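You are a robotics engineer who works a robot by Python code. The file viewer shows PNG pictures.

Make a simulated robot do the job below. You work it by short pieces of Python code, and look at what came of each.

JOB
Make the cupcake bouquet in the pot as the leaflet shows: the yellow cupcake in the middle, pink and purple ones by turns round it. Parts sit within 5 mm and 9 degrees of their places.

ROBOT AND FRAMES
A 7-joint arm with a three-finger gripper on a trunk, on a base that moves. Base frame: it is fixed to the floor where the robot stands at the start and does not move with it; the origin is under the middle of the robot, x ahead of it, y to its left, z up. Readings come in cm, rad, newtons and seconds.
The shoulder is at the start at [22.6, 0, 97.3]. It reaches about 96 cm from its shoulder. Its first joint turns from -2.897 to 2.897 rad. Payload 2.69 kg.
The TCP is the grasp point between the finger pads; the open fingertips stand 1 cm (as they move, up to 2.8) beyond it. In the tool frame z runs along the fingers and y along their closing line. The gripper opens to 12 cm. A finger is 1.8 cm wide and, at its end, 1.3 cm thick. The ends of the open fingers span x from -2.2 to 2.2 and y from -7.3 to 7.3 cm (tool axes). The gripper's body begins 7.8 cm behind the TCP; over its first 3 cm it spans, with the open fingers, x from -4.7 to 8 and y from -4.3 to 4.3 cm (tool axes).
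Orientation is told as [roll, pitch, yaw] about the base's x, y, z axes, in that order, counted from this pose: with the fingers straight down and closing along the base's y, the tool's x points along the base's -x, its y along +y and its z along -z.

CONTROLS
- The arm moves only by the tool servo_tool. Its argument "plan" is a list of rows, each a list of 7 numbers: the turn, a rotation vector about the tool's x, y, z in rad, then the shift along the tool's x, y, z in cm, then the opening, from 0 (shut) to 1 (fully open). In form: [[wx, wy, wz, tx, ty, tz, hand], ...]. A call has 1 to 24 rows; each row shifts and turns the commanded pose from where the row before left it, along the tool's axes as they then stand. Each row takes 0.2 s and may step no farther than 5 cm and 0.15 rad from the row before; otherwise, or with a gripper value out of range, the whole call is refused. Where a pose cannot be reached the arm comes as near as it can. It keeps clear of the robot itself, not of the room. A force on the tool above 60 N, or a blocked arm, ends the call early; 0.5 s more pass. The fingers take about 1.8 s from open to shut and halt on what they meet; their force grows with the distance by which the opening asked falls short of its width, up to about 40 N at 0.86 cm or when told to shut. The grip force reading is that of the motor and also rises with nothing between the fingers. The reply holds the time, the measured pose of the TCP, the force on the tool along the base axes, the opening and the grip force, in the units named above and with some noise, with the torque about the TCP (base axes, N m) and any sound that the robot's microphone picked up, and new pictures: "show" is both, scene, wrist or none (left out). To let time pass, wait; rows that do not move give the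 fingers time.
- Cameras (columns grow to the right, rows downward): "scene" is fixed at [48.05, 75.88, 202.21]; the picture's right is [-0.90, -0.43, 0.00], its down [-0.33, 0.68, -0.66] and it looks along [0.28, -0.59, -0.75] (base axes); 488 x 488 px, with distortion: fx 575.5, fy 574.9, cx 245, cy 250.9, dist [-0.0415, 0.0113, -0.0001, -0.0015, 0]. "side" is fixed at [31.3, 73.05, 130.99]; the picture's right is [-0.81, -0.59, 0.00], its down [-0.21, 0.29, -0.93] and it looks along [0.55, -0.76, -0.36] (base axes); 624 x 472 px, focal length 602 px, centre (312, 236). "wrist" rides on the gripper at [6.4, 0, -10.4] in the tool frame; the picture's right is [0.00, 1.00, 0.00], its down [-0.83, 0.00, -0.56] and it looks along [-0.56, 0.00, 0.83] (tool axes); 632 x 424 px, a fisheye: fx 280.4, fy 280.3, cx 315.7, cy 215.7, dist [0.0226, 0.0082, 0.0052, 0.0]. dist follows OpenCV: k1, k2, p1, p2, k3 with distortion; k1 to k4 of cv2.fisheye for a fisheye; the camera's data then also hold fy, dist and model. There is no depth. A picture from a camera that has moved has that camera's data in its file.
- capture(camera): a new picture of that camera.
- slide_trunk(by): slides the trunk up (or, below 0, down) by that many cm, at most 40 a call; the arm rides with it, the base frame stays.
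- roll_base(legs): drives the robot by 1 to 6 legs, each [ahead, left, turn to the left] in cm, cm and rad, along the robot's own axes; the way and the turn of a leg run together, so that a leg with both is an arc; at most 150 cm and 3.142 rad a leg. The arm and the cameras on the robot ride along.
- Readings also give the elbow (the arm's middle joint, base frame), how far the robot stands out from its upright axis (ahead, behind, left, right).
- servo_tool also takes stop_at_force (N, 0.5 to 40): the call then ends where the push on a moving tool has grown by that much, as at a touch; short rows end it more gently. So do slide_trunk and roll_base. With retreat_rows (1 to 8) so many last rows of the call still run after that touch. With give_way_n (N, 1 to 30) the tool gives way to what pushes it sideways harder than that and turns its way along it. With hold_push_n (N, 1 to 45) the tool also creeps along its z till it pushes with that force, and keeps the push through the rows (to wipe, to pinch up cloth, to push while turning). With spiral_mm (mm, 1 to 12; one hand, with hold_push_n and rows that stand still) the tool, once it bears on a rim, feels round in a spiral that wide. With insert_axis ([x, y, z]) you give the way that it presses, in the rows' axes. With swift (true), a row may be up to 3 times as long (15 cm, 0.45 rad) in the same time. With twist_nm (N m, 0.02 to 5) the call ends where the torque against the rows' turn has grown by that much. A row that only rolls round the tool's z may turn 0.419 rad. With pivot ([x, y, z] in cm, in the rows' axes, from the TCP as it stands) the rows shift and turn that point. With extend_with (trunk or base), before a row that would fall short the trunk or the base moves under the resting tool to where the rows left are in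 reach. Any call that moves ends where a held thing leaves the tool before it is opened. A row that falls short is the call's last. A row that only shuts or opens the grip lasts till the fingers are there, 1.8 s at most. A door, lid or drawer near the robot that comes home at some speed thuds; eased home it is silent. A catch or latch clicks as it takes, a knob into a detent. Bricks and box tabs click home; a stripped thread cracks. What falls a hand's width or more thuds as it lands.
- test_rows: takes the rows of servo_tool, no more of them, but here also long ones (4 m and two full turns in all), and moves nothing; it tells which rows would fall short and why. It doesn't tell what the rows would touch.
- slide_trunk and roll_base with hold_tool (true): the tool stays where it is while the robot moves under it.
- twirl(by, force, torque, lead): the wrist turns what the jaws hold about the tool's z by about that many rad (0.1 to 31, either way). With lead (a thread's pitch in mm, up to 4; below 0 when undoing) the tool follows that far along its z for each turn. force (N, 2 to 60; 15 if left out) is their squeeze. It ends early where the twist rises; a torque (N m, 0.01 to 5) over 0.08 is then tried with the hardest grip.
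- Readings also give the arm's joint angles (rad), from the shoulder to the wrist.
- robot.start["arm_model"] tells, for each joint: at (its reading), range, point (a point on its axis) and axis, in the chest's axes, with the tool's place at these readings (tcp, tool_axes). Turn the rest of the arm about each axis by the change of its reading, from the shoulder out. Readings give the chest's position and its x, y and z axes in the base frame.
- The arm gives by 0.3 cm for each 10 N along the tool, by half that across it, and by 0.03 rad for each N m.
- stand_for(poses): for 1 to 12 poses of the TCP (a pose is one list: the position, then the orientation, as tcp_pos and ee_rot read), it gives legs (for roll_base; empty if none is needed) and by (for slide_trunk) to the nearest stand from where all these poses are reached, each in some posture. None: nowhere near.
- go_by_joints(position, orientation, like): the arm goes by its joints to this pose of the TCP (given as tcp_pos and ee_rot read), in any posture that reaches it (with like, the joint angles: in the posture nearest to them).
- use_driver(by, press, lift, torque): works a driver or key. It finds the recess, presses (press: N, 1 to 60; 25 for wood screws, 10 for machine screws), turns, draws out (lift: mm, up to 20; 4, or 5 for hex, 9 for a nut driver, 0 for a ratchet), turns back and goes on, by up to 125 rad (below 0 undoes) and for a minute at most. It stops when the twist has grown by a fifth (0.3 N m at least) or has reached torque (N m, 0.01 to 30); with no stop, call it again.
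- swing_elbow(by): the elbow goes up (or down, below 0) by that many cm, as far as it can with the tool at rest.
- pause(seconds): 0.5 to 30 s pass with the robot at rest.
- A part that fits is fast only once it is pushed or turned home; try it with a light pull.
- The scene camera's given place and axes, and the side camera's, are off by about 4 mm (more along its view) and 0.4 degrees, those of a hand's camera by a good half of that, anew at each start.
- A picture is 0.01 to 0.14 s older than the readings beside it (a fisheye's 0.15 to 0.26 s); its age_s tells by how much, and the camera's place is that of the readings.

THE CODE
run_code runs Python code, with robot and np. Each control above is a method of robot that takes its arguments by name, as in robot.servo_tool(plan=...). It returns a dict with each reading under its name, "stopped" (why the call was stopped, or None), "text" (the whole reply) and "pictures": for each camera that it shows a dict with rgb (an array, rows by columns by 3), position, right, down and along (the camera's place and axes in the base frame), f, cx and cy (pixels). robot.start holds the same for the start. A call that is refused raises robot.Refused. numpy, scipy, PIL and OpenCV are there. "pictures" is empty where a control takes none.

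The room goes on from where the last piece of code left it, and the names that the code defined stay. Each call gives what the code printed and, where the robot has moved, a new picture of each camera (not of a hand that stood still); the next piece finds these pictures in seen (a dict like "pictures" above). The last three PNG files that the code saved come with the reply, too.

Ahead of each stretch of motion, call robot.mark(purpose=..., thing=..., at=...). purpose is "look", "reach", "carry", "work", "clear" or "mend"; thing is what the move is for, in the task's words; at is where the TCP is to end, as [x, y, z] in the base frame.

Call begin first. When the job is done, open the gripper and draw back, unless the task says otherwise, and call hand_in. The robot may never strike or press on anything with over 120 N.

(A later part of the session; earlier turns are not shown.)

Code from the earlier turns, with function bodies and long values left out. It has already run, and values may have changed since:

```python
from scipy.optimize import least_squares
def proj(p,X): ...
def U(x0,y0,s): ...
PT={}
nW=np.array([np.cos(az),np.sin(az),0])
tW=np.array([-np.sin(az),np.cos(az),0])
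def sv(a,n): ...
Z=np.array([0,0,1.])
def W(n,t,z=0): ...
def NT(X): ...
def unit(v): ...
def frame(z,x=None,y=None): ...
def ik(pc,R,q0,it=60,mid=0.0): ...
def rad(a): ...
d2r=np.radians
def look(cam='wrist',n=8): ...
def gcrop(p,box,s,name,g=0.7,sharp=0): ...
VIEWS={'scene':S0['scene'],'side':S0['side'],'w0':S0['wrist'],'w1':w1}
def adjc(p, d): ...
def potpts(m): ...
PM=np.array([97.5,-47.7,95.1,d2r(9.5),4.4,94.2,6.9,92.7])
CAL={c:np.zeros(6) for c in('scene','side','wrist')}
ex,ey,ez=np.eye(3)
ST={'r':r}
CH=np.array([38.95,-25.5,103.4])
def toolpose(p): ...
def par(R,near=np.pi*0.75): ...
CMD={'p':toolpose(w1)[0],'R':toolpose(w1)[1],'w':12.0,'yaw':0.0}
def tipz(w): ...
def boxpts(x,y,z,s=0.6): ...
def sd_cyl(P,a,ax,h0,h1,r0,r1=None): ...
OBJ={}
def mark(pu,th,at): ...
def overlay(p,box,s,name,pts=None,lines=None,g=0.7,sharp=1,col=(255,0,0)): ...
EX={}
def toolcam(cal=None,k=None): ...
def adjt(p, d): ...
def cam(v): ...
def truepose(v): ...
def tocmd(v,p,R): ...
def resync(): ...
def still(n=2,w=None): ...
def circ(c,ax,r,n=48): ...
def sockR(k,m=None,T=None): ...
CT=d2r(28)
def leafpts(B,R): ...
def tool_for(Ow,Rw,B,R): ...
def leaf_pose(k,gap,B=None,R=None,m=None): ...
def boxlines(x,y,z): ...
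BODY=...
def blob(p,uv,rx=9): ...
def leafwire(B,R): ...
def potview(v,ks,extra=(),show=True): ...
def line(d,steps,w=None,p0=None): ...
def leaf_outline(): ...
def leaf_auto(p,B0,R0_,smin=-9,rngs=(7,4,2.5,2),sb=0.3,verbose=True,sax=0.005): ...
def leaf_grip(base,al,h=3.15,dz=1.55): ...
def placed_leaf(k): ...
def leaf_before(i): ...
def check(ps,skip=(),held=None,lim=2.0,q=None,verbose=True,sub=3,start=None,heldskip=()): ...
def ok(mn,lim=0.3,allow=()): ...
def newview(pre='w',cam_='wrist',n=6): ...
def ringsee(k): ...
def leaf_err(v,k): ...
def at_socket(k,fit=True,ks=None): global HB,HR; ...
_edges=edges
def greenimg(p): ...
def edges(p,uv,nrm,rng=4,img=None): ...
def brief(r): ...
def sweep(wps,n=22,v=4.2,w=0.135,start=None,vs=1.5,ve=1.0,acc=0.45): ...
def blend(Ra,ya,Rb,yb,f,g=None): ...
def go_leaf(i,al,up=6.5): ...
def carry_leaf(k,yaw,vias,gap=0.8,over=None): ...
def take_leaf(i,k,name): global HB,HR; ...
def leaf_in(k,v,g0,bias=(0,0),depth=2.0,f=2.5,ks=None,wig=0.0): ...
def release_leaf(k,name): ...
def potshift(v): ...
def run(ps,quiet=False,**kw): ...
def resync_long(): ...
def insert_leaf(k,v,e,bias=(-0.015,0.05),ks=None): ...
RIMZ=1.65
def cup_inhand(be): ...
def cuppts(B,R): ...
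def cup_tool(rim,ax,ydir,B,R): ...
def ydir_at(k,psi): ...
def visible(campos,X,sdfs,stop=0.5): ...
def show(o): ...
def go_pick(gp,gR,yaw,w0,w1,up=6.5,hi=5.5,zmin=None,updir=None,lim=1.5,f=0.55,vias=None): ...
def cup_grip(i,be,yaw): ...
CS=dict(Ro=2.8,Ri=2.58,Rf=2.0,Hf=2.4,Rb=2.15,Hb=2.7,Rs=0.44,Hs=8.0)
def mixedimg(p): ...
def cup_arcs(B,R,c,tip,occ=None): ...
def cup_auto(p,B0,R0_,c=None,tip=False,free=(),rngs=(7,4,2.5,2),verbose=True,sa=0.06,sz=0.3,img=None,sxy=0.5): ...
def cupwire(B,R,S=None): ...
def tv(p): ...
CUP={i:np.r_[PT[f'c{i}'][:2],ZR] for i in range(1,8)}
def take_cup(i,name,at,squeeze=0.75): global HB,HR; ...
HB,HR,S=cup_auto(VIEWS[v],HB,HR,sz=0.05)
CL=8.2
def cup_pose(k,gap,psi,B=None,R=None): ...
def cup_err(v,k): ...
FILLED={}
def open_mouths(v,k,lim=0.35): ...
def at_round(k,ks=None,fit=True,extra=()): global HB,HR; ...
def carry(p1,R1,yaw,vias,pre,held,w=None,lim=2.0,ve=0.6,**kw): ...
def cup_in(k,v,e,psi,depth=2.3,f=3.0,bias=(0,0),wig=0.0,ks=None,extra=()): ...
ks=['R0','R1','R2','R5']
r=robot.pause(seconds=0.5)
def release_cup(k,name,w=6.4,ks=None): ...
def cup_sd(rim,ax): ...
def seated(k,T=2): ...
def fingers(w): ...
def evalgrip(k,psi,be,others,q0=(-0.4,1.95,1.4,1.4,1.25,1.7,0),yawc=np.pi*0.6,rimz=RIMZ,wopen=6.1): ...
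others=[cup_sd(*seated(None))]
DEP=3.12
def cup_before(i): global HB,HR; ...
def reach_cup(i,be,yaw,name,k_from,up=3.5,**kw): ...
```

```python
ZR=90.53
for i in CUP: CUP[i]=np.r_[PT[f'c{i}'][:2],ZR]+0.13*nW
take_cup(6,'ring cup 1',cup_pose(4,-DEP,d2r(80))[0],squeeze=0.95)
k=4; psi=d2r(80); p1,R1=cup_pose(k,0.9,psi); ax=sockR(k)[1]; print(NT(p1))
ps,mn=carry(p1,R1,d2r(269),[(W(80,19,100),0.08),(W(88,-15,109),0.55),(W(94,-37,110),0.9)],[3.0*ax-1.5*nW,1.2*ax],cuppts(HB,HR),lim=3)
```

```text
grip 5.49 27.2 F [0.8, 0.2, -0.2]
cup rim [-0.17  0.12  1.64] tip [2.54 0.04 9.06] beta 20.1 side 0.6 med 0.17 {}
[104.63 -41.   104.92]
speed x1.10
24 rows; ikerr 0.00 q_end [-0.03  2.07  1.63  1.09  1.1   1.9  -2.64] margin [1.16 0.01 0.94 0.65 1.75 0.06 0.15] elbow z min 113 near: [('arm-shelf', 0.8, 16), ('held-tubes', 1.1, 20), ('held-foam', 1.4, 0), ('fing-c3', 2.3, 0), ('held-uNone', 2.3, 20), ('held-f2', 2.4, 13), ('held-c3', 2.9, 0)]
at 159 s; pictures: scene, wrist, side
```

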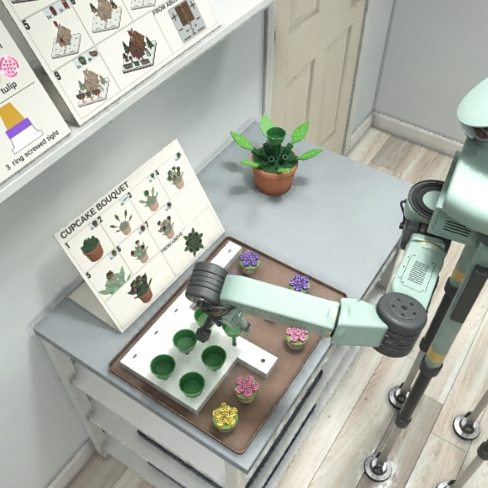

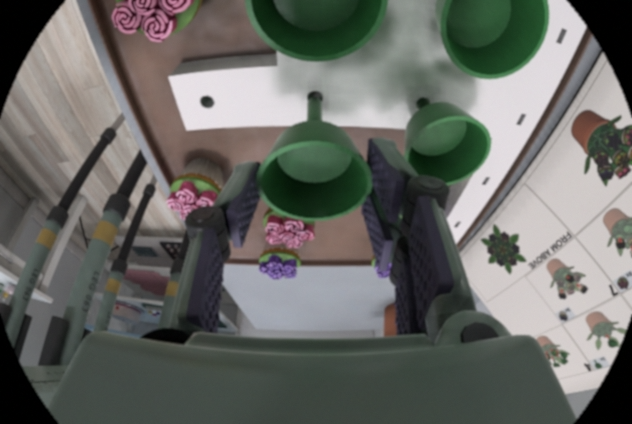

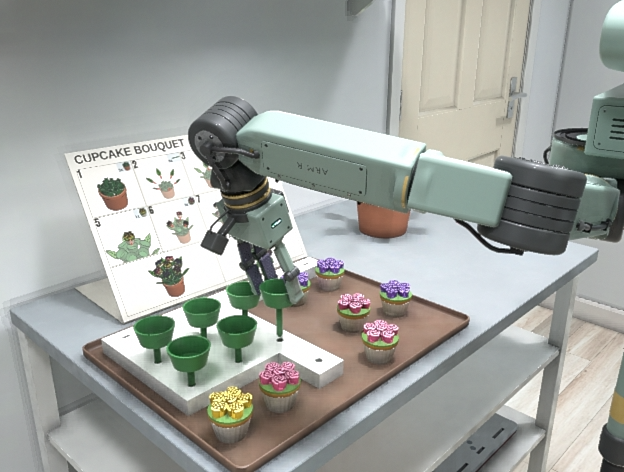

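```python
def carry_tip(p1,R1,yaw,vias,pre,held,tip,w=None,lim=2.0,ve=0.6,**kw):
    y1=par(R1,yaw)[1]; resync_long(); vs=[]
    for P,f in vias: Rm,ym=blend(CMD['R'],CMD['yaw'],R1,y1,f); vs.append((P-Rm@tip,f))
    return carry(p1,R1,yaw,vs,pre,held,w=w,lim=lim,ve=ve,**kw)
def PP(r_,az_,z): return np.r_[PM[:2],z]+r_*rad(d2r(az_))
tip=HB-CL*HR[:,2]
ps,mn=carry_tip(p1,R1,d2r(269),[(W(80,19,90.5),0.05),(W(86,-10,99.5),0.4),(PP(9.5,180,99.6),0.7),(PP(6.5,240,98.8),0.95)],[1.3*ax],cuppts(HB,HR),tip,lim=3)
if ok(mn,lim=0.6): r=run(ps); v,e=at_round(4)
```

```text
speed x1.10
24 rows; ikerr 0.00 q_end [-0.03  2.07  1.64  1.09  1.09  1.89 -2.64] margin [1.16 0.02 0.93 0.64 1.76 0.08 0.17] elbow z min 113 near: [('held-tubes', 1.1, 20), ('held-foam', 1.4, 0), ('arm-shelf', 1.8, 16), ('fing-c3', 2.3, 0), ('held-uNone', 2.3, 20), ('held-f2', 2.4, 13), ('held-f3', 2.8, 15), ('held-c3', 2.9, 0)]
t 163.6 stop:  | tcp [104.54 -40.97 104.73] F [0.3, 0.0, -1.3] w 5.49 gf 26.9 q [-0.03  2.06  1.62  1.1   1.1   1.9  -2.65] el [ 84.23 -17.   119.87] trunk 0.4
    ['mean force: [-0.35, -0.06, -0.27]']
    off cmd (n,t,z) [ 0.02  0.11 -0.04] deg [-0.02 -0.06  0.  ]
    servo err [ 0.02  0.11 -0.04] [-0.02 -0.06  0.  ]
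cup rim [-0.18  0.11  1.64] tip [2.61 0.06 9.03] beta 20.7 side 0.4 med 0.30 {}
w35 ex [-0.07 -0.17 -0.14  0.02 -0.01 -0.02] res {'R4': [-0.3, 1.5], 'R5': [0.2, -0.3]}
tip: gap 0.98, side -0.09, normal 0.15; tilt side -0.3 normal -0.5
at 164 s; pictures: scene, wrist, side, a.png
```

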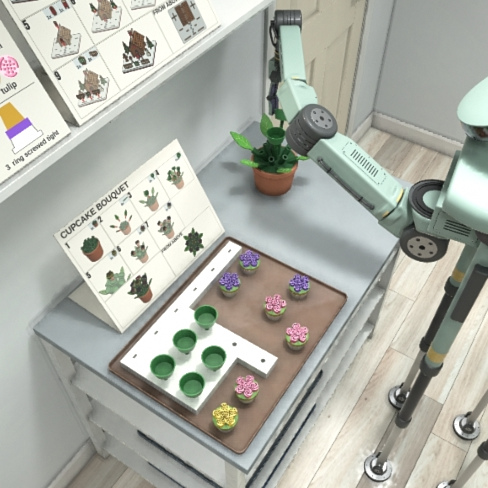

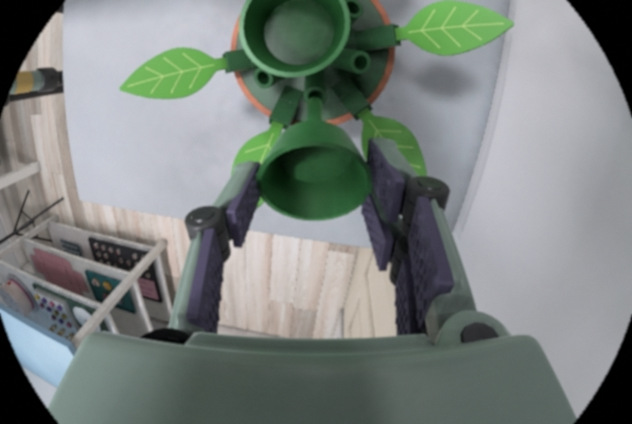

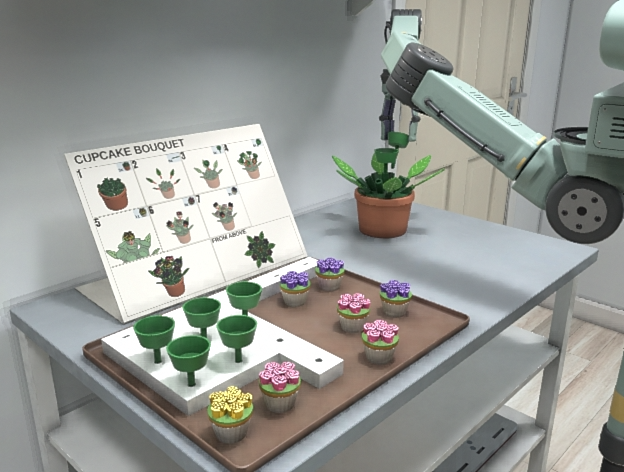

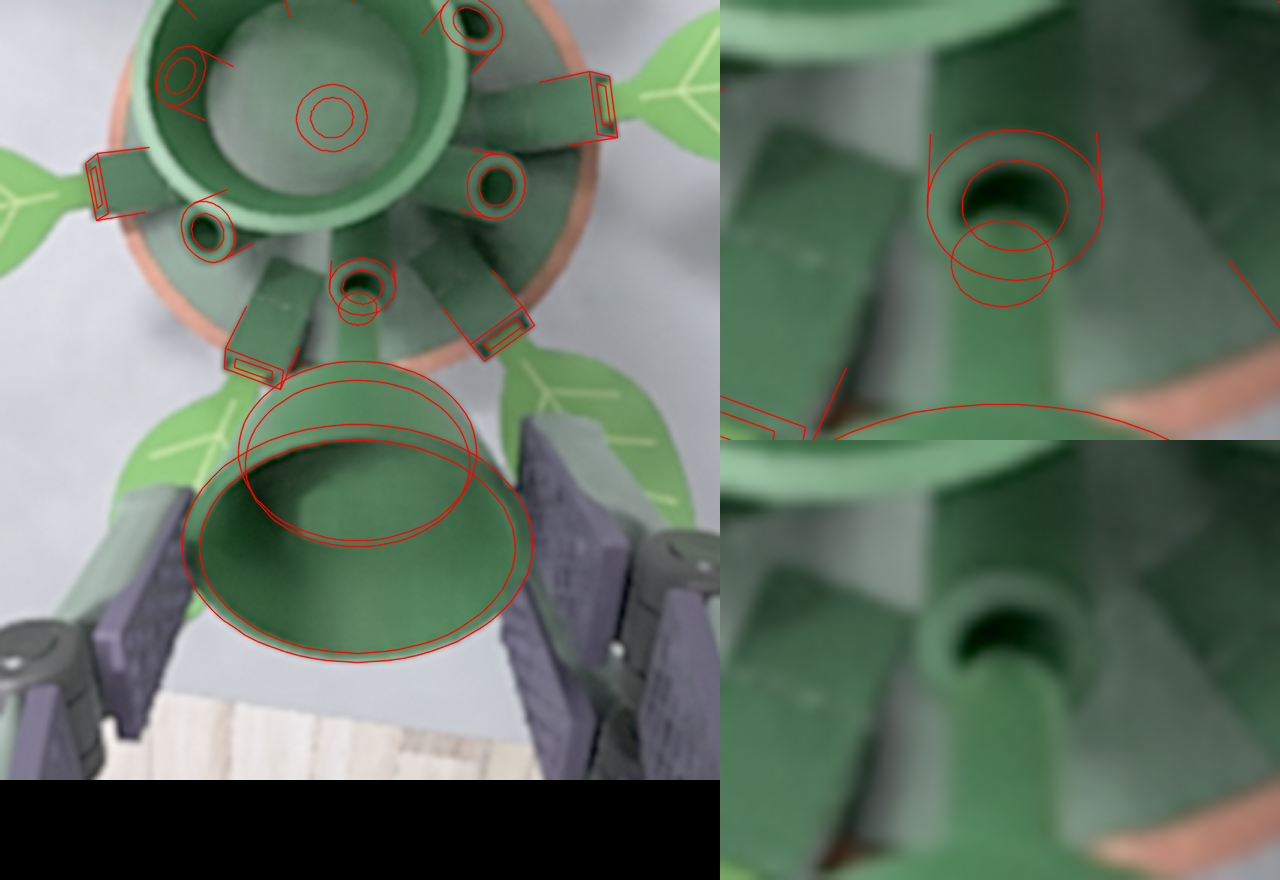

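```python
def cup_in(k,v,e,psi,depth=3.4,f=3.0,bias=(0,0),wig=0.0,ks=None,extra=()):
    resync(); c,ax,t=sockR(k); n=np.cross(ax,t)
    G=[(g,0,0) for g in(.8,.55,.33) if g<e[0]-0.08]+[(.15,0,0)]
    if wig: G+=[(g,wig*a,wig*b) for g,a,b in[(.05,-.7,.7),(0,-1,-.3),(-.05,0,-1),(-.1,1,-.3),(-.15,.5,.8),(-.22,0,.2)]]
    else: G+=[(g,0,0) for g in(.02,-.1,-.24)]
    G+=[(g,0,0) for g in[-.42,-.7,-1.05,-1.45,-1.85,-2.2,-2.5,-2.72]+list(np.arange(-2.88,-depth-0.01,-0.12))]; ps=[]
    for g,a,b in G:
        p,R=cup_pose(k,g,psi); p,R=tocmd(v,p+(bias[0]+a)*t+(bias[1]+b)*n,R); ps.append(dict(p=p,R=R,w=CMD['w'],yaw=CMD['yaw']))
    r=run(ps[:24],stop_at_force=f,quiet=True)
    r=robot.pause(seconds=0.5); ST['r']=r; print('force',r['text'].split('mean force:')[1][:22])
    return at_round(k,ks=ks,extra=extra)
tipu=proj(toolcam(),HB-CL*HR[:,2])[0].round().astype(int); uz=U(tipu[0]-35,tipu[1]-30,8)
potview(v,['R3','R5'],extra=[('R4',uz(1008-720,209))]); e=cup_err(v,4)
v,e=cup_in(4,v,e,psi,ks=['R5'])
```

```text
w35 ex [-0.06 -0.11  0.03  0.03 -0.03 -0.05] res {'R3': [0.1, 0.0], 'R5': [-0.2, -0.1], 'R4': [0.1, 0.1]}
tip: gap 0.82, side -0.05, normal 0.09; tilt side -0.3 normal -0.5
t 167.8 stop: stopped in row 18: the force on the tool changed by as much  | tcp [104.12 -39.32 101.46] F [-1.7, -0.4, -0.6] w 5.49 gf 26.8 q [-0.12  2.02  1.59  1.23  1.12  1.84 -2.68] el [ 84.33 -13.96 118.5 ] trunk 0.5
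    off cmd (n,t,z) [-0.03 -0.26  0.19] deg [-0.18  0.2  -0.01]
force  [-0.83, -0.6, -1.49]

cup rim [-0.16  0.12  1.62] tip [2.44 0.09 9.08] beta 19.2 side 0.2 med 0.22 {}
w36 ex [ 0.04 -0.03  0.01  0.01  0.01 -0.01] res {'R5': [-0.0, -0.0]}
tip: gap -3.08, side -0.02, normal -0.24; tilt side 0.3 normal 1.6
at 168 s; pictures: scene, wrist, side, a.png
```

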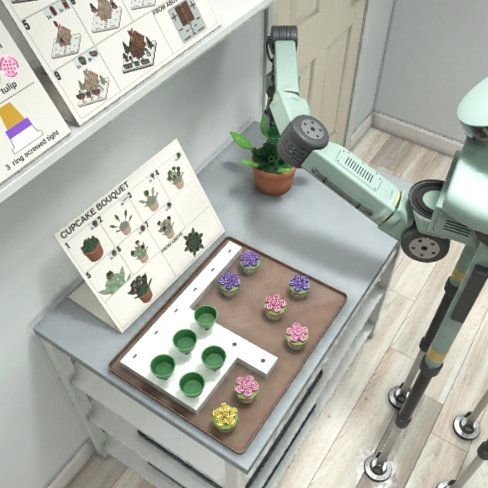

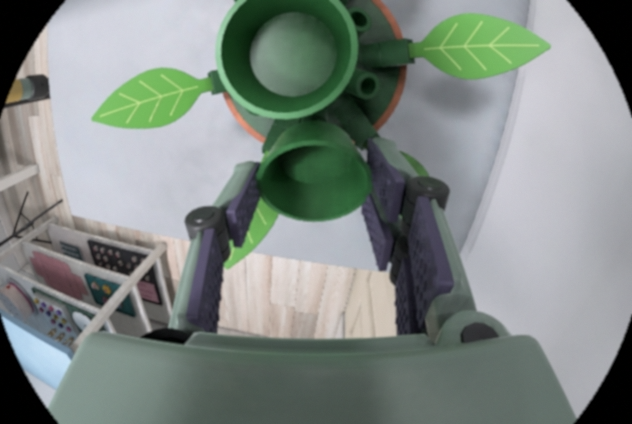

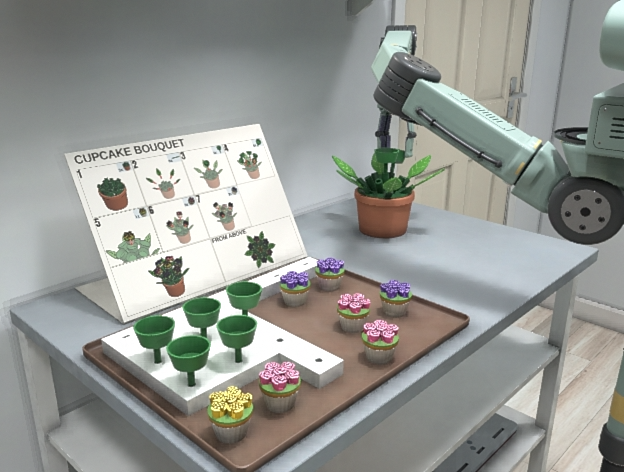

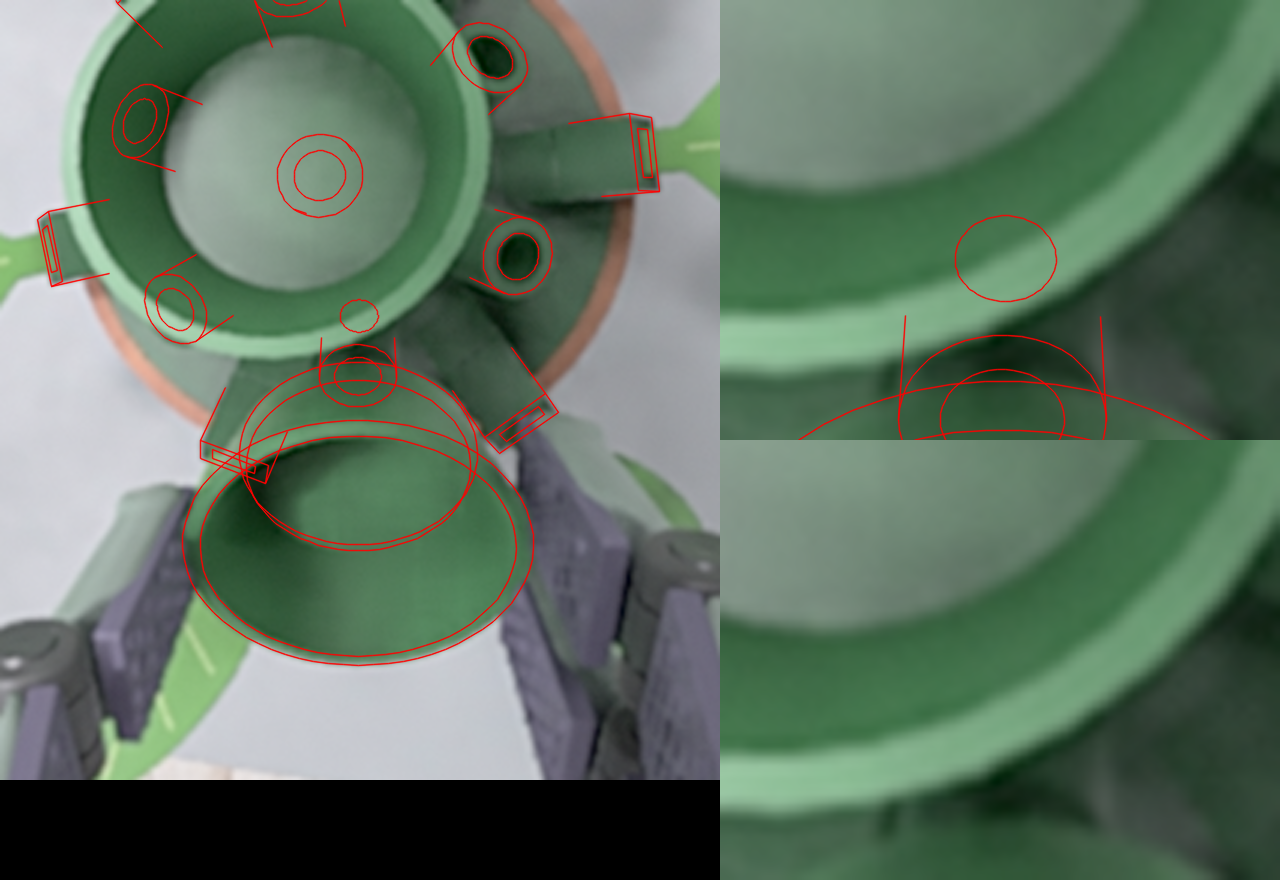

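```python
v=release_cup(4,'ring cup 1',ks=['R5'])
c=cam(v); overlay(c,(195,0,435,260),4,'b.png',lines=cupwire(FILLED[4][0],frame(FILLED[4][1],y=tW))[:4]+cupwire(FILLED[None][0],frame(FILLED[None][1],y=tW))[:3],g=0.6)
reach_cup(1,28,82.2,'ring cup 2',4,vias=[(W(97,-30,108.5),0.15),(W(90,5,104),0.65)])
```

```text
placed: depth 2.88, rim side -0.25 normal -0.12, tilt side -6.8 normal 0.6; moved in hand [-0.21 -0.23 -0.07]
speed x1.66
24 rows; ikerr 0.00 q_end [-1.51  1.77  1.55  1.47  1.86  1.52  1.74] margin [1.35 0.04 0.97 0.66 1.   0.02 0.33] elbow z min 111 near: [('fing-u4', 0.2, 0), ('fing-c1', 0.5, 19), ('fing-c4', 0.5, 19)]
t 174.1 stop:  | tcp [87.17 37.54 92.06] F [-0.9, -0.1, 0.7] w 6.77 gf 0.1 q [-1.52  1.78  1.56  1.47  1.84  1.52  1.74] el [ 52.52  16.66 111.15] trunk 0.5
    ['mean force: [-0.37, 0.06, -0.13]']
    off cmd (n,t,z) [-0.13  0.13  0.22] deg [0.13 0.16 0.26]
    servo err [-0.13  0.13  0.22] [0.13 0.16 0.26]
cup rim [-0.33  0.02  1.98] tip [ 3.43 -0.02  8.92] beta 28.4 side 0.3 med 0.26 {}
   expected [ 0.04 -0.07  1.78]
at 174 s; pictures: scene, wrist, side, b.png, a.png
```

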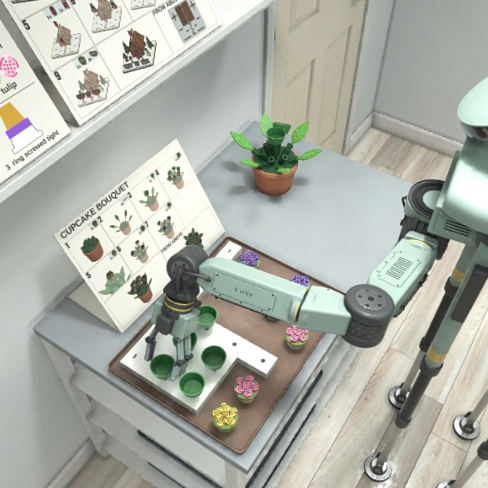

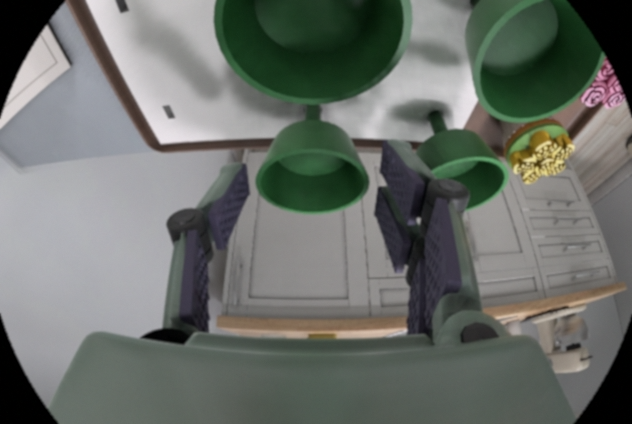

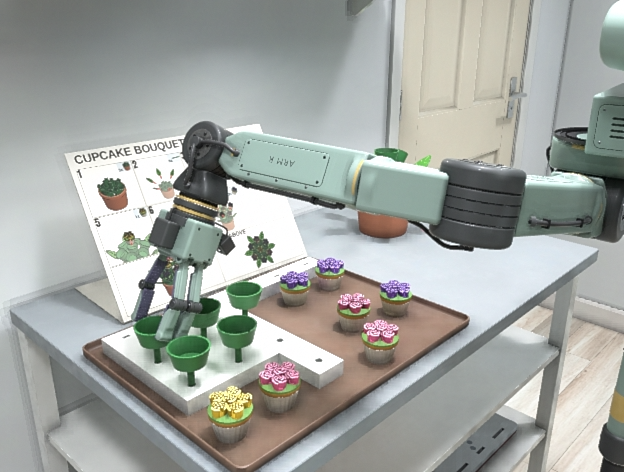

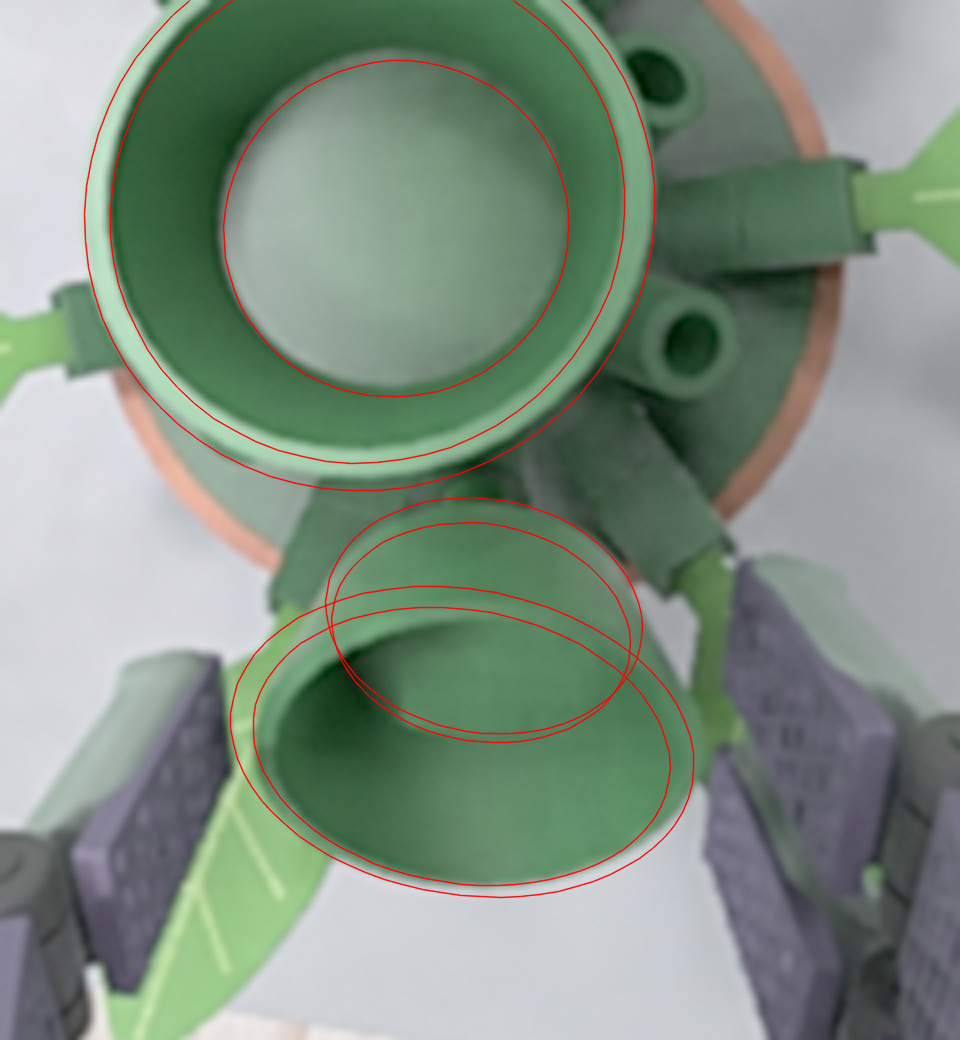

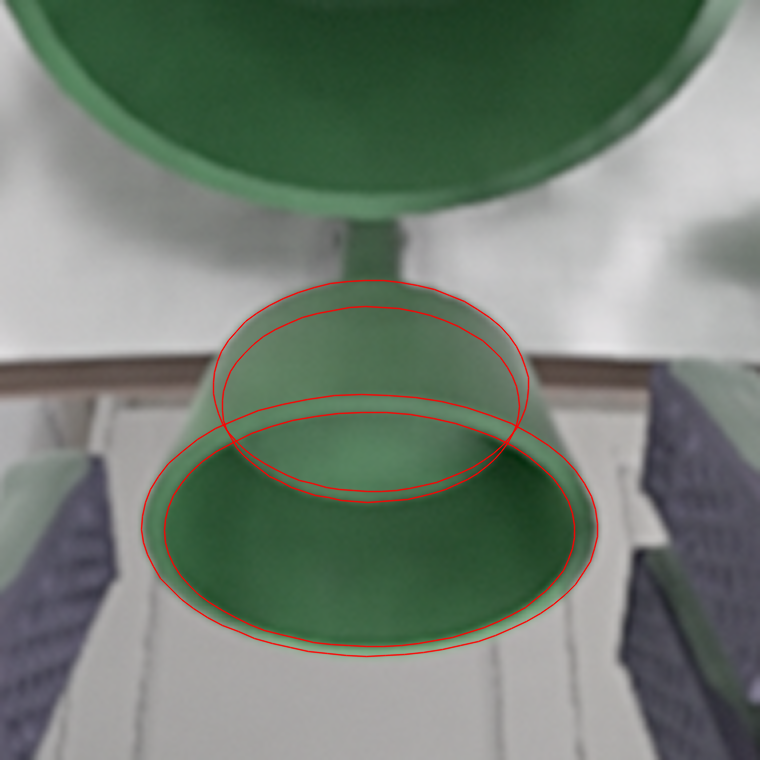

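```python
def placed_fit(v,k,verbose=True,x0=None):
    """fit a seated cup: it pivots half-way down its socket"""
    c=cam(v); p=VIEWS[v]; m,ax,t=sockR(k); n=np.cross(ax,t); I=mixedimg(p)
    def mk(x):
        a=unit(ax+x[0]*t+x[1]*n); return m-1.4*ax+(CL-DEP+1.4+x[2])*a,frame(a,y=t)
    x=np.array([0,-0.035 if k is not None else 0,0.]) if x0 is None else np.array(x0,float); B,R=mk(x); A=cup_arcs(B,R,c,False); A=[a for a in A if a[0]!='Rb']; th=np.array([a[2] for a in A])
    def pts(x,dr=0,dt=0):
        B,R=mk(x); rr=np.array([CS[a[0]] for a in A])+dr; return np.c_[rr*np.cos(th+dt),rr*np.sin(th+dt),[-CS[a[1]] if a[1] else 0 for a in A]]@R.T+B
    best=None; x00=x.copy()
    for da in(-.03,0,.03):
      for db in(-.03,0,.03):
        x=x00+[da,db,0]
        for rng in(3,2.5,2):
            uv=proj(c,pts(x)); tg=proj(c,pts(x,dt=.01))-uv; nr=np.c_[-tg[:,1],tg[:,0]]; nr/=np.linalg.norm(nr,axis=1)[:,None]
            d,gm=_edges(p,uv,nr,rng,I); E=uv+nr*d[:,None]; wt=np.clip(gm/25,0,1)*(uv[:,1]>3)*(uv[:,1]<I.shape[0]-3)
            s=least_squares(lambda x:np.r_[((proj(c,pts(x))-E)*nr).sum(1)*wt/0.6,x[:2]/0.05,x[2]/0.3],x,loss='cauchy',x_scale=[.01,.01,.1]); x=s.x
        sc=(np.clip(gm,0,40)*np.exp(-0.5*(((proj(c,pts(x))-E)*nr).sum(1)/0.7)**2)).sum()
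        if best is None or sc>best[0]: best=(sc,x)
    x=best[1]; B,R=mk(x)
    if verbose: print('cup',k,'depth %.2f tilt side %.1f normal %.1f score %.0f'%(DEP-x[2],57.3*x[0],57.3*x[1],best[0]))
    return B,R
B,R=placed_fit(v,4); FILLED[4]=(B,R[:,2]); B2,R2=placed_fit(v,None); FILLED[None]=(B2,R2[:,2])
for k in FILLED: OBJ[f'u{k}']=cup_sd(*FILLED[k])
overlay(cam(v),(195,0,435,260),4,'b.png',lines=cupwire(B,R)[:3]+cupwire(B2,R2)[:3],g=0.6)
k=5; psi=d2r(110)
take_cup(1,'ring cup 2',cup_pose(k,-DEP,psi)[0],squeeze=0.95)
p1,R1=cup_pose(k,0.9,psi); ax=sockR(k)[1]; print(NT(p1)); tip=HB-CL*HR[:,2]
ps,mn=carry_tip(p1,R1,d2r(-4),[(W(87.5,36,92),0.03),(W(95,0,99),0.45),(PP(10,85,99.3),0.75),(PP(6.8,20,98.6),0.95)],[1.3*ax],cuppts(HB,HR),tip,lim=3)
```

```text
cup 4 depth 3.01 tilt side 0.0 normal -3.1 score 1596
cup None depth 3.15 tilt side -0.7 normal 0.7 score 2941
grip 5.48 30.3 F [0.5, 0.1, 0.3]
cup rim [-0.17  0.12  1.63] tip [3.6  0.04 8.57] beta 28.5 side 0.5 med 0.26 {}
[110.26 -35.35 104.85]
speed x1.18
24 rows; ikerr 0.00 q_end [-0.08  2.01  1.57  1.03  1.32  1.91  2.26] margin [1.36 0.06 1.   0.88 1.06 0.04 0.68] elbow z min 113 near: [('held-tubes', 1.1, 20), ('held-foam', 1.5, 0), ('arm-bracket', 1.7, 18), ('arm-shelf', 1.9, 15), ('held-f1', 2.2, 15), ('fing-c4', 2.4, 0), ('held-c2', 2.4, 2), ('held-u4', 2.4, 20), ('held-uNone', 2.5, 20)]
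at 177 s; pictures: scene, wrist, side, b.png
```

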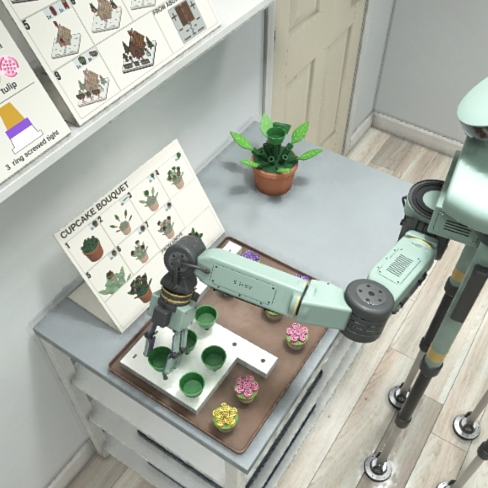

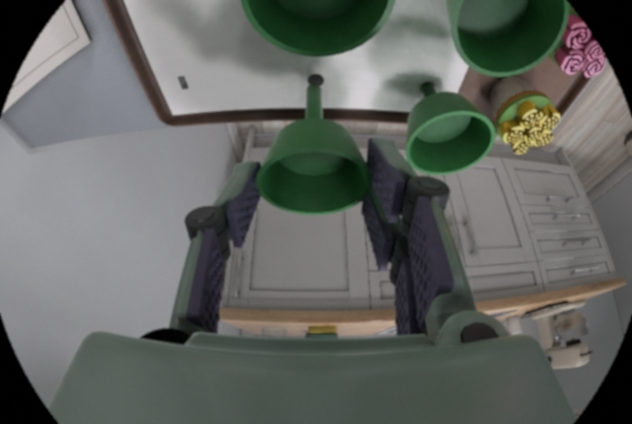

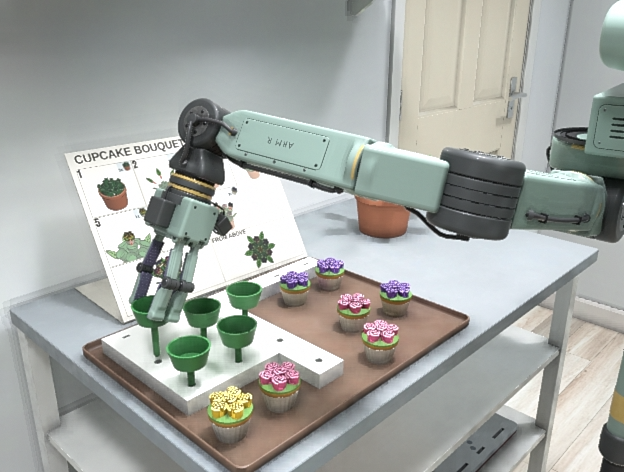

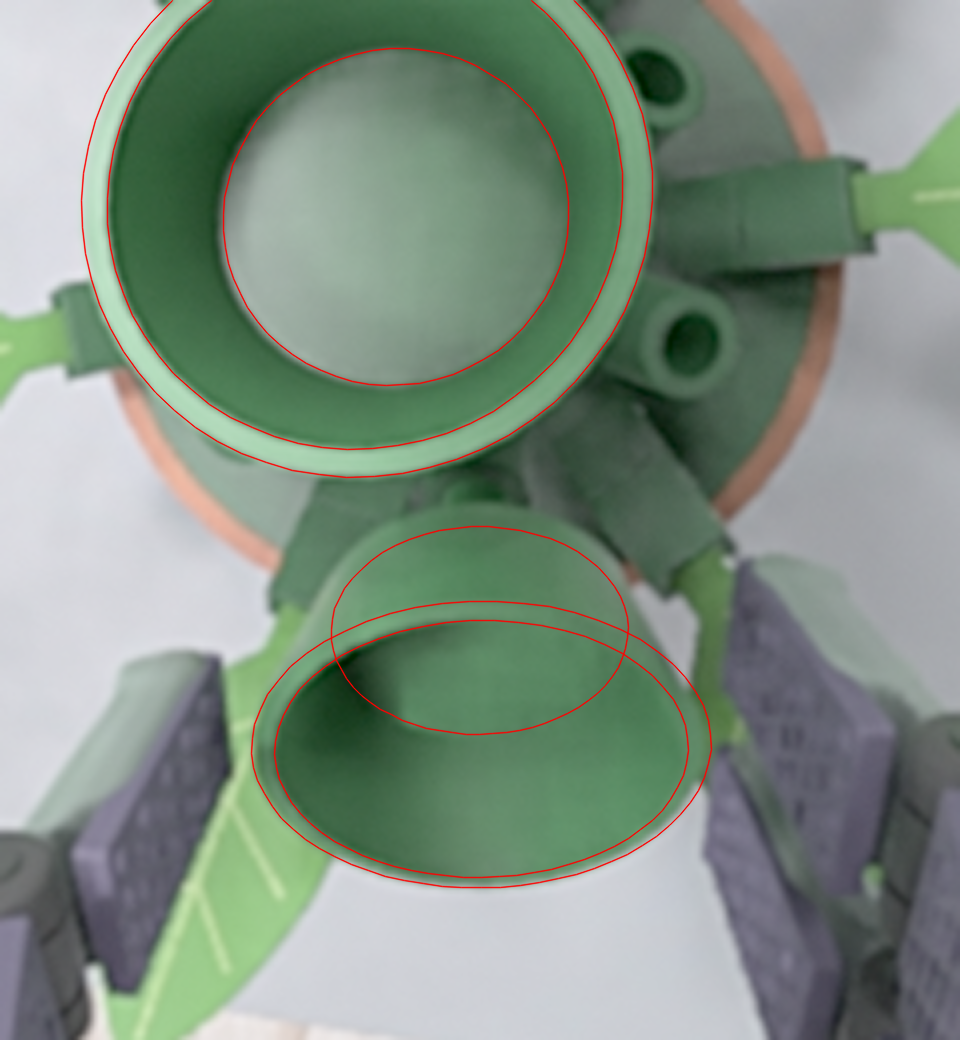

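```python
ps,mn=carry_tip(p1,R1,d2r(-4),[(W(87.5,36,92),0.03),(W(95,0,99),0.45),(PP(10,88,99.2),0.75),(PP(6.8,25,98.0),0.95)],[1.0*ax],cuppts(HB,HR),tip,lim=2.5)
if ok(mn,lim=0.6): r=run(ps); v,e=at_round(5,ks=['R0'])
```

```text
speed x1.18
24 rows; ikerr 0.00 q_end [-0.08  2.01  1.57  1.03  1.32  1.91  2.26] margin [1.36 0.06 1.   0.89 1.06 0.04 0.69] elbow z min 113 near: [('held-tubes', 1.1, 20), ('held-foam', 1.5, 0), ('arm-bracket', 1.9, 18), ('arm-shelf', 2.0, 14), ('held-f1', 2.4, 15), ('fing-c4', 2.4, 0), ('held-c2', 2.4, 2), ('held-u4', 2.4, 20)]
t 181.8 stop:  | tcp [110.23 -35.22 104.86] F [1.3, 0.6, -0.2] w 5.48 gf 23.7 q [-0.08  1.97  1.49  1.03  1.4   1.96  2.25] el [ 85.06 -15.11 117.58] trunk 0.5
    ['mean force: [-0.11, -0.2, -0.09]']
    off cmd (n,t,z) [0.1  0.07 0.07] deg [ 0.13 -0.05 -0.05]
    servo err [0.1  0.07 0.07] [ 0.13 -0.05 -0.05]
cup rim [-0.17  0.12  1.63] tip [3.63 0.08 8.55] beta 28.8 side 0.3 med 0.27 {}
w38 ex [-0.21  0.05 -0.01 -0.02 -0.03  0.02] res {'R0': [0.0, 0.1]}
tip: gap 1.12, side 0.24, normal -0.15; tilt side -0.3 normal -0.3
at 182 s; pictures: scene, wrist, side, a.png
```

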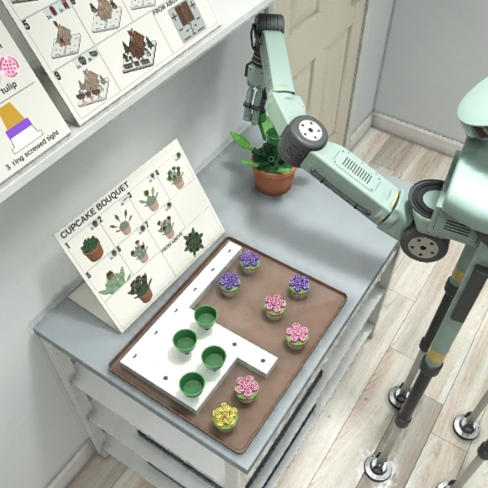

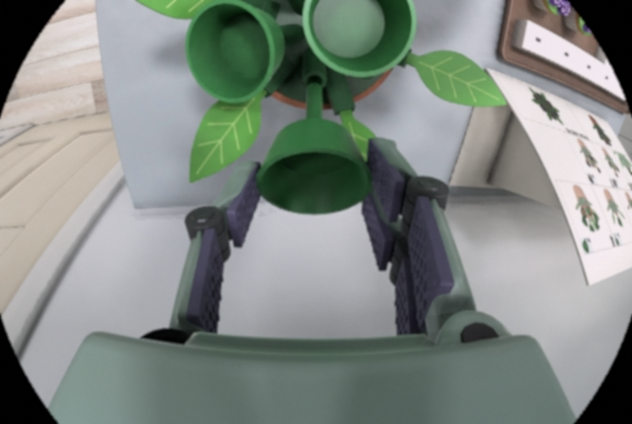

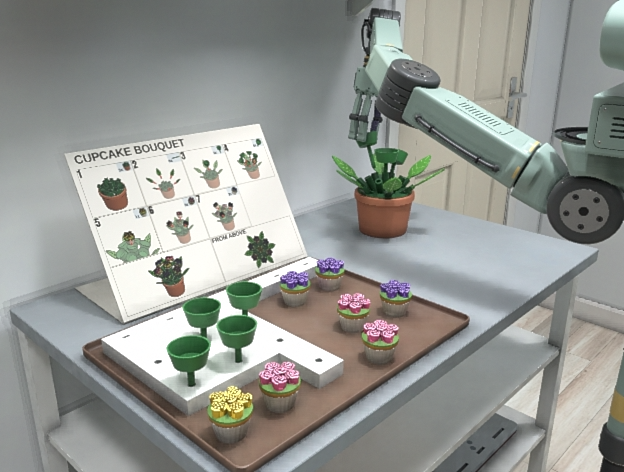

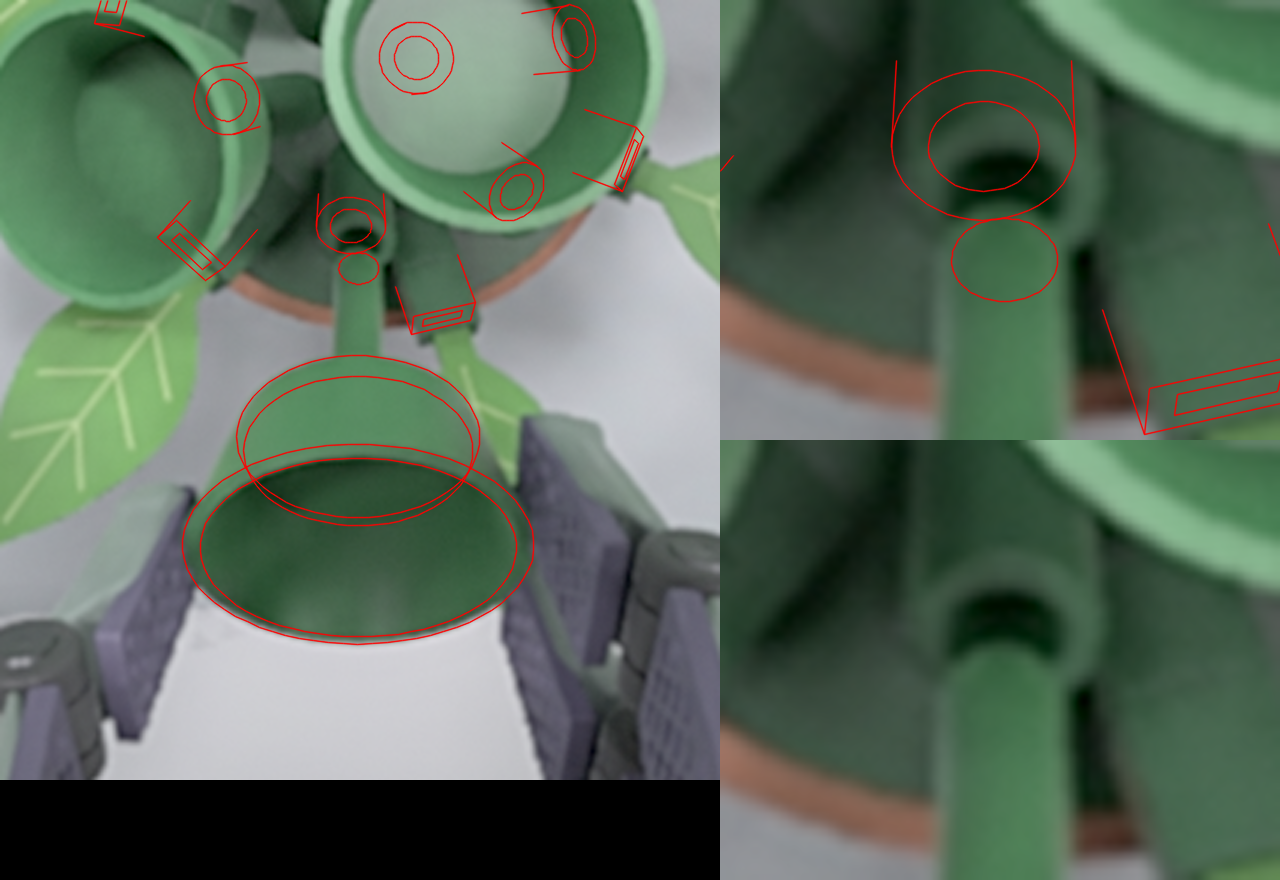

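```python
def potedges(v,k=None,cups=True,blobs=(),extra=(),show=True,hold=True):
    """view pose from the target mouth's visible edges, open mouths and the rims of placed cups"""
    p=VIEWS[v]; EX.pop(v,None); I=mixedimg(p); c0=cam(v); cp=c0['position']; pt,Rt=toolpose(p)
    occ={j:cup_sd(*FILLED[j]) for j in FILLED}; hs=[cup_sd(pt+Rt@HB,Rt@HR[:,2]),lambda P:sd_cyl(P,pt+Rt@HB,Rt@HR[:,2],-CL,-2,.45)] if hold else []
    hs+=[OBJ[n] for n in OBJ if n[0]=='q']
    fuv=proj(c0,fingers(CMD['w']+0.8)@Rt.T+pt); C=[]
    def add(cen,ax,r_,w,skip=(),n=40,lift=0.12):
        P=circ(cen,ax,r_,n+1)[:-1]; T=np.cross(ax,P-cen)
        for X,t_ in zip(P,T):
            uv=proj(c0,X)[0]
            if not(4<uv[1]<328 and 30<uv[0]<600) or np.linalg.norm(fuv-uv,axis=1).min()<7: continue
            if visible(cp,X+lift*ax,[f for j,f in occ.items() if j not in skip]+hs+[lambda P:np.full(len(P),9.)],0.1)<0.15: continue
            C.append(np.r_[X,unit(t_),w])
    if k!='no': m,ax,t=sockR(k); add(m,ax,0.49,2.0,n=24); add(m,ax,0.8,1.0,n=24)
    if cups:
        for j,(rim,ax) in FILLED.items():
            if f'q{j}' in OBJ: continue
            add(rim,ax,CS['Ro'],0.5,skip=(j,)); add(rim,ax,CS['Ri'],0.5,skip=(j,))
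    C=np.array(C); P=potpts(PM); o=[(P[b],blob(p,proj(c0,P[b])[0])[0]) for b in blobs]+[(P[b],uv) for b,uv in extra]
    sg=np.array([.1,.1,.1,.002,.002,.002]); x=np.zeros(6); cx=lambda x:adjc(adjt(p,x),CAL['wrist'])
    for rng in(3.5,2.5,2,2):
        c=cx(x); uv=proj(c,C[:,:3]); tg=proj(c,C[:,:3]+.02*C[:,3:6])-uv; nr=np.c_[-tg[:,1],tg[:,0]]; nr/=np.linalg.norm(nr,axis=1)[:,None]
        d,gm=_edges(p,uv,nr,rng,I); E=uv+nr*d[:,None]; wt=np.clip(gm/20,0,1)*C[:,6]
        def f(x):
            c=cx(x); r_=[((proj(c,C[:,:3])-E)*nr).sum(1)*wt/0.7,x/sg]+[(proj(c,X)[0]-b)/0.2 for X,b in o]; return np.concatenate(r_)
        s=least_squares(f,x,loss='cauchy',f_scale=2,x_scale=sg); x=s.x
    EX[v]=x
    if show: print(v,'ex',x*[1,1,1,57.3,57.3,57.3],'n',len(C),'med %.2f'%np.median(np.abs(((proj(cx(x),C[:,:3])-E)*nr).sum(1))))
def show_round(v,k):
    pt,Rt=truepose(v); c=cam(v); m,ax,t=sockR(k); ls=[circ(m,ax,.8),circ(m,ax,.49)]+cupwire(pt+Rt@HB,Rt@HR)
    for j,(rim,a) in FILLED.items(): ls+=[circ(rim,a,CS['Ro'])]
    u0=proj(toolcam(),HB-CL*HR[:,2])[0].round().astype(int); box=(u0[0]-35,max(u0[1]-28,0),u0[0]+35,max(u0[1]-28,0)+48)
    a=overlay(c,(175,0,455,256),3,None,lines=ls,g=0.65); b=np.vstack([overlay(c,box,8,None,lines=ls,g=0.6),gcrop(c,box,8,None,sharp=1,g=0.6)])
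    H=max(a.shape[0],b.shape[0]); sv(np.hstack([np.pad(x,((0,H-x.shape[0]),(0,0),(0,0))) for x in(a,b)]),'a.png')
def at_round(k,ks=None,fit=True,extra=(),inside=False):
    global HB,HR
    v=newview()
    if fit: HB,HR,_=cup_auto(VIEWS[v],HB,HR,sz=0.02,rngs=(2,2,2),sa=0.01,sxy=0.03)
    potedges(v,'no' if inside else k,blobs=ks or (),extra=extra); e=cup_err(v,k); show_round(v,k); return v,e
potedges(v,5); e=cup_err(v,5); show_round(v,5)
tipu=proj(toolcam(),HB-CL*HR[:,2])[0].round().astype(int); uz=U(tipu[0]-35,tipu[1]-30,8); print(uz(1006-720,193),proj(cam(v),potpts(PM)['R5']))
```

```text
w38 ex [ 0.2  -0.2   0.08 -0.42  0.01 -0.27] n 145 med 0.39
tip: gap 0.84, side -0.06, normal 0.08; tilt side -0.4 normal -0.4
[314.25  80.62] [[314.37  80.69]]
at 182 s; pictures: a.png
```

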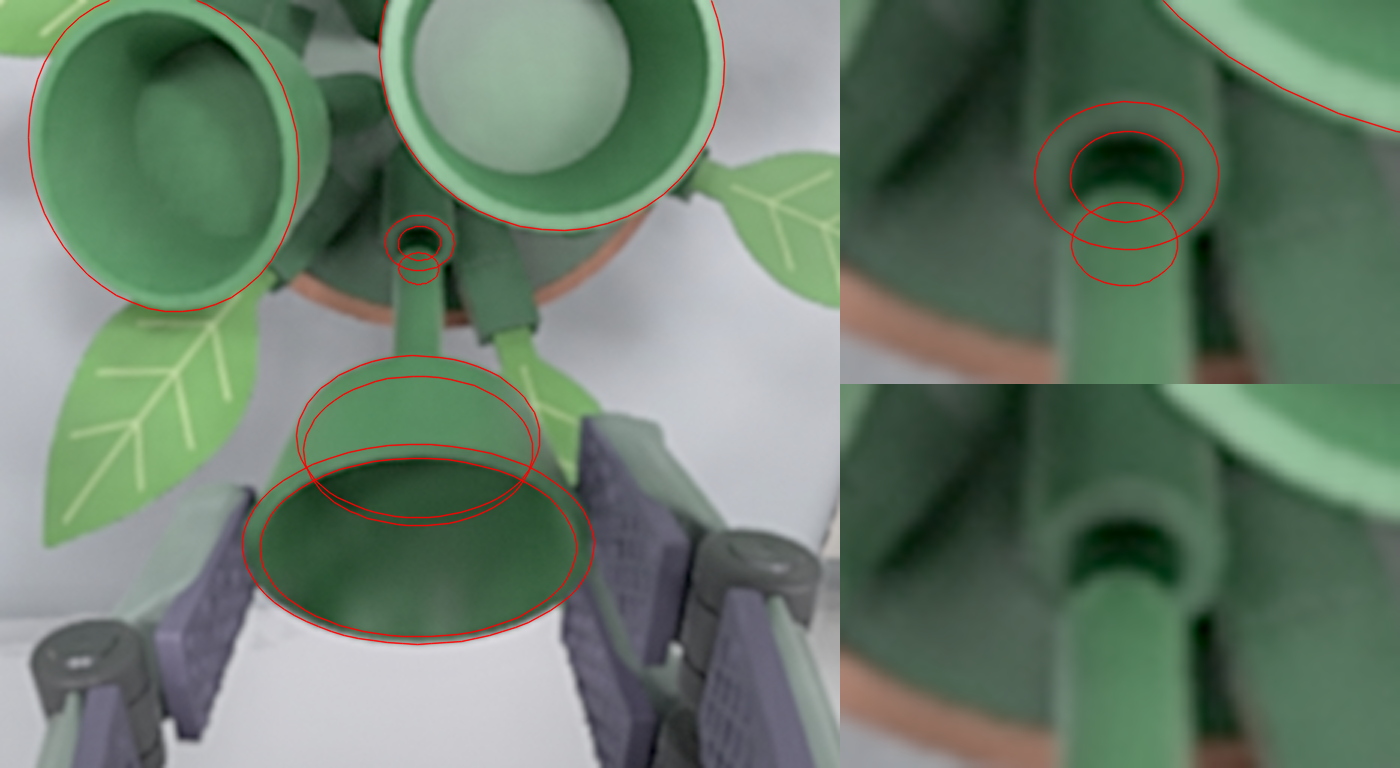

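```python
CT=d2r(28.6)
def cup_in(k,v,e,psi,depth=3.4,f=3.0,bias=(0,0),wig=0.0,ks=None,extra=()):
    resync(); c,ax,t=sockR(k); n=np.cross(ax,t)
    G=[(g,0,0) for g in(.8,.55,.33) if g<e[0]-0.08]+[(.15,0,0)]
    if wig: G+=[(g,wig*a,wig*b) for g,a,b in[(.05,-.7,.7),(0,-1,-.3),(-.05,0,-1),(-.1,1,-.3),(-.15,.5,.8),(-.22,0,.2)]]
    else: G+=[(g,0,0) for g in(.02,-.1,-.24)]
    G+=[(g,0,0) for g in[-.42,-.7,-1.05,-1.45,-1.85,-2.2,-2.5,-2.72]+list(np.arange(-2.88,-depth-0.01,-0.12))]; ps=[]
    for g,a,b in G:
        p,R=cup_pose(k,g,psi); p,R=tocmd(v,p+(bias[0]+a)*t+(bias[1]+b)*n,R); ps.append(dict(p=p,R=R,w=CMD['w'],yaw=CMD['yaw']))
    r=run(ps[:24],stop_at_force=f,quiet=True)
    r=robot.pause(seconds=0.5); ST['r']=r; print('force',r['text'].split('mean force:')[1][:22])
    return at_round(k,ks=ks,extra=extra,inside=True)
v,e=cup_in(5,v,e,psi)
```

```text
t 183.9 stop: stopped in row 8: the force on the tool changed by as much a | tcp [109.89 -35.09 103.96] F [0.1, -1.1, 0.0] w 5.48 gf 24.3 q [-0.11  1.96  1.48  1.08  1.39  1.94  2.23] el [ 85.27 -14.1  117.1 ] trunk 0.4
    off cmd (n,t,z) [ 1.32 -0.49  2.77] deg [-0.17 -0.16  0.14]
force  [-0.04, 0.03, -0.05]

cup rim [-0.18  0.12  1.62] tip [3.57 0.09 8.58] beta 28.3 side 0.2 med 0.32 {}
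w39 ex [ 0.11 -0.11  0.09 -0.09 -0.   -0.1 ] n 126 med 0.43
tip: gap -0.21, side -0.08, normal -0.06; tilt side 0.1 normal 0.7
at 184 s; pictures: scene, wrist, side, a.png
```

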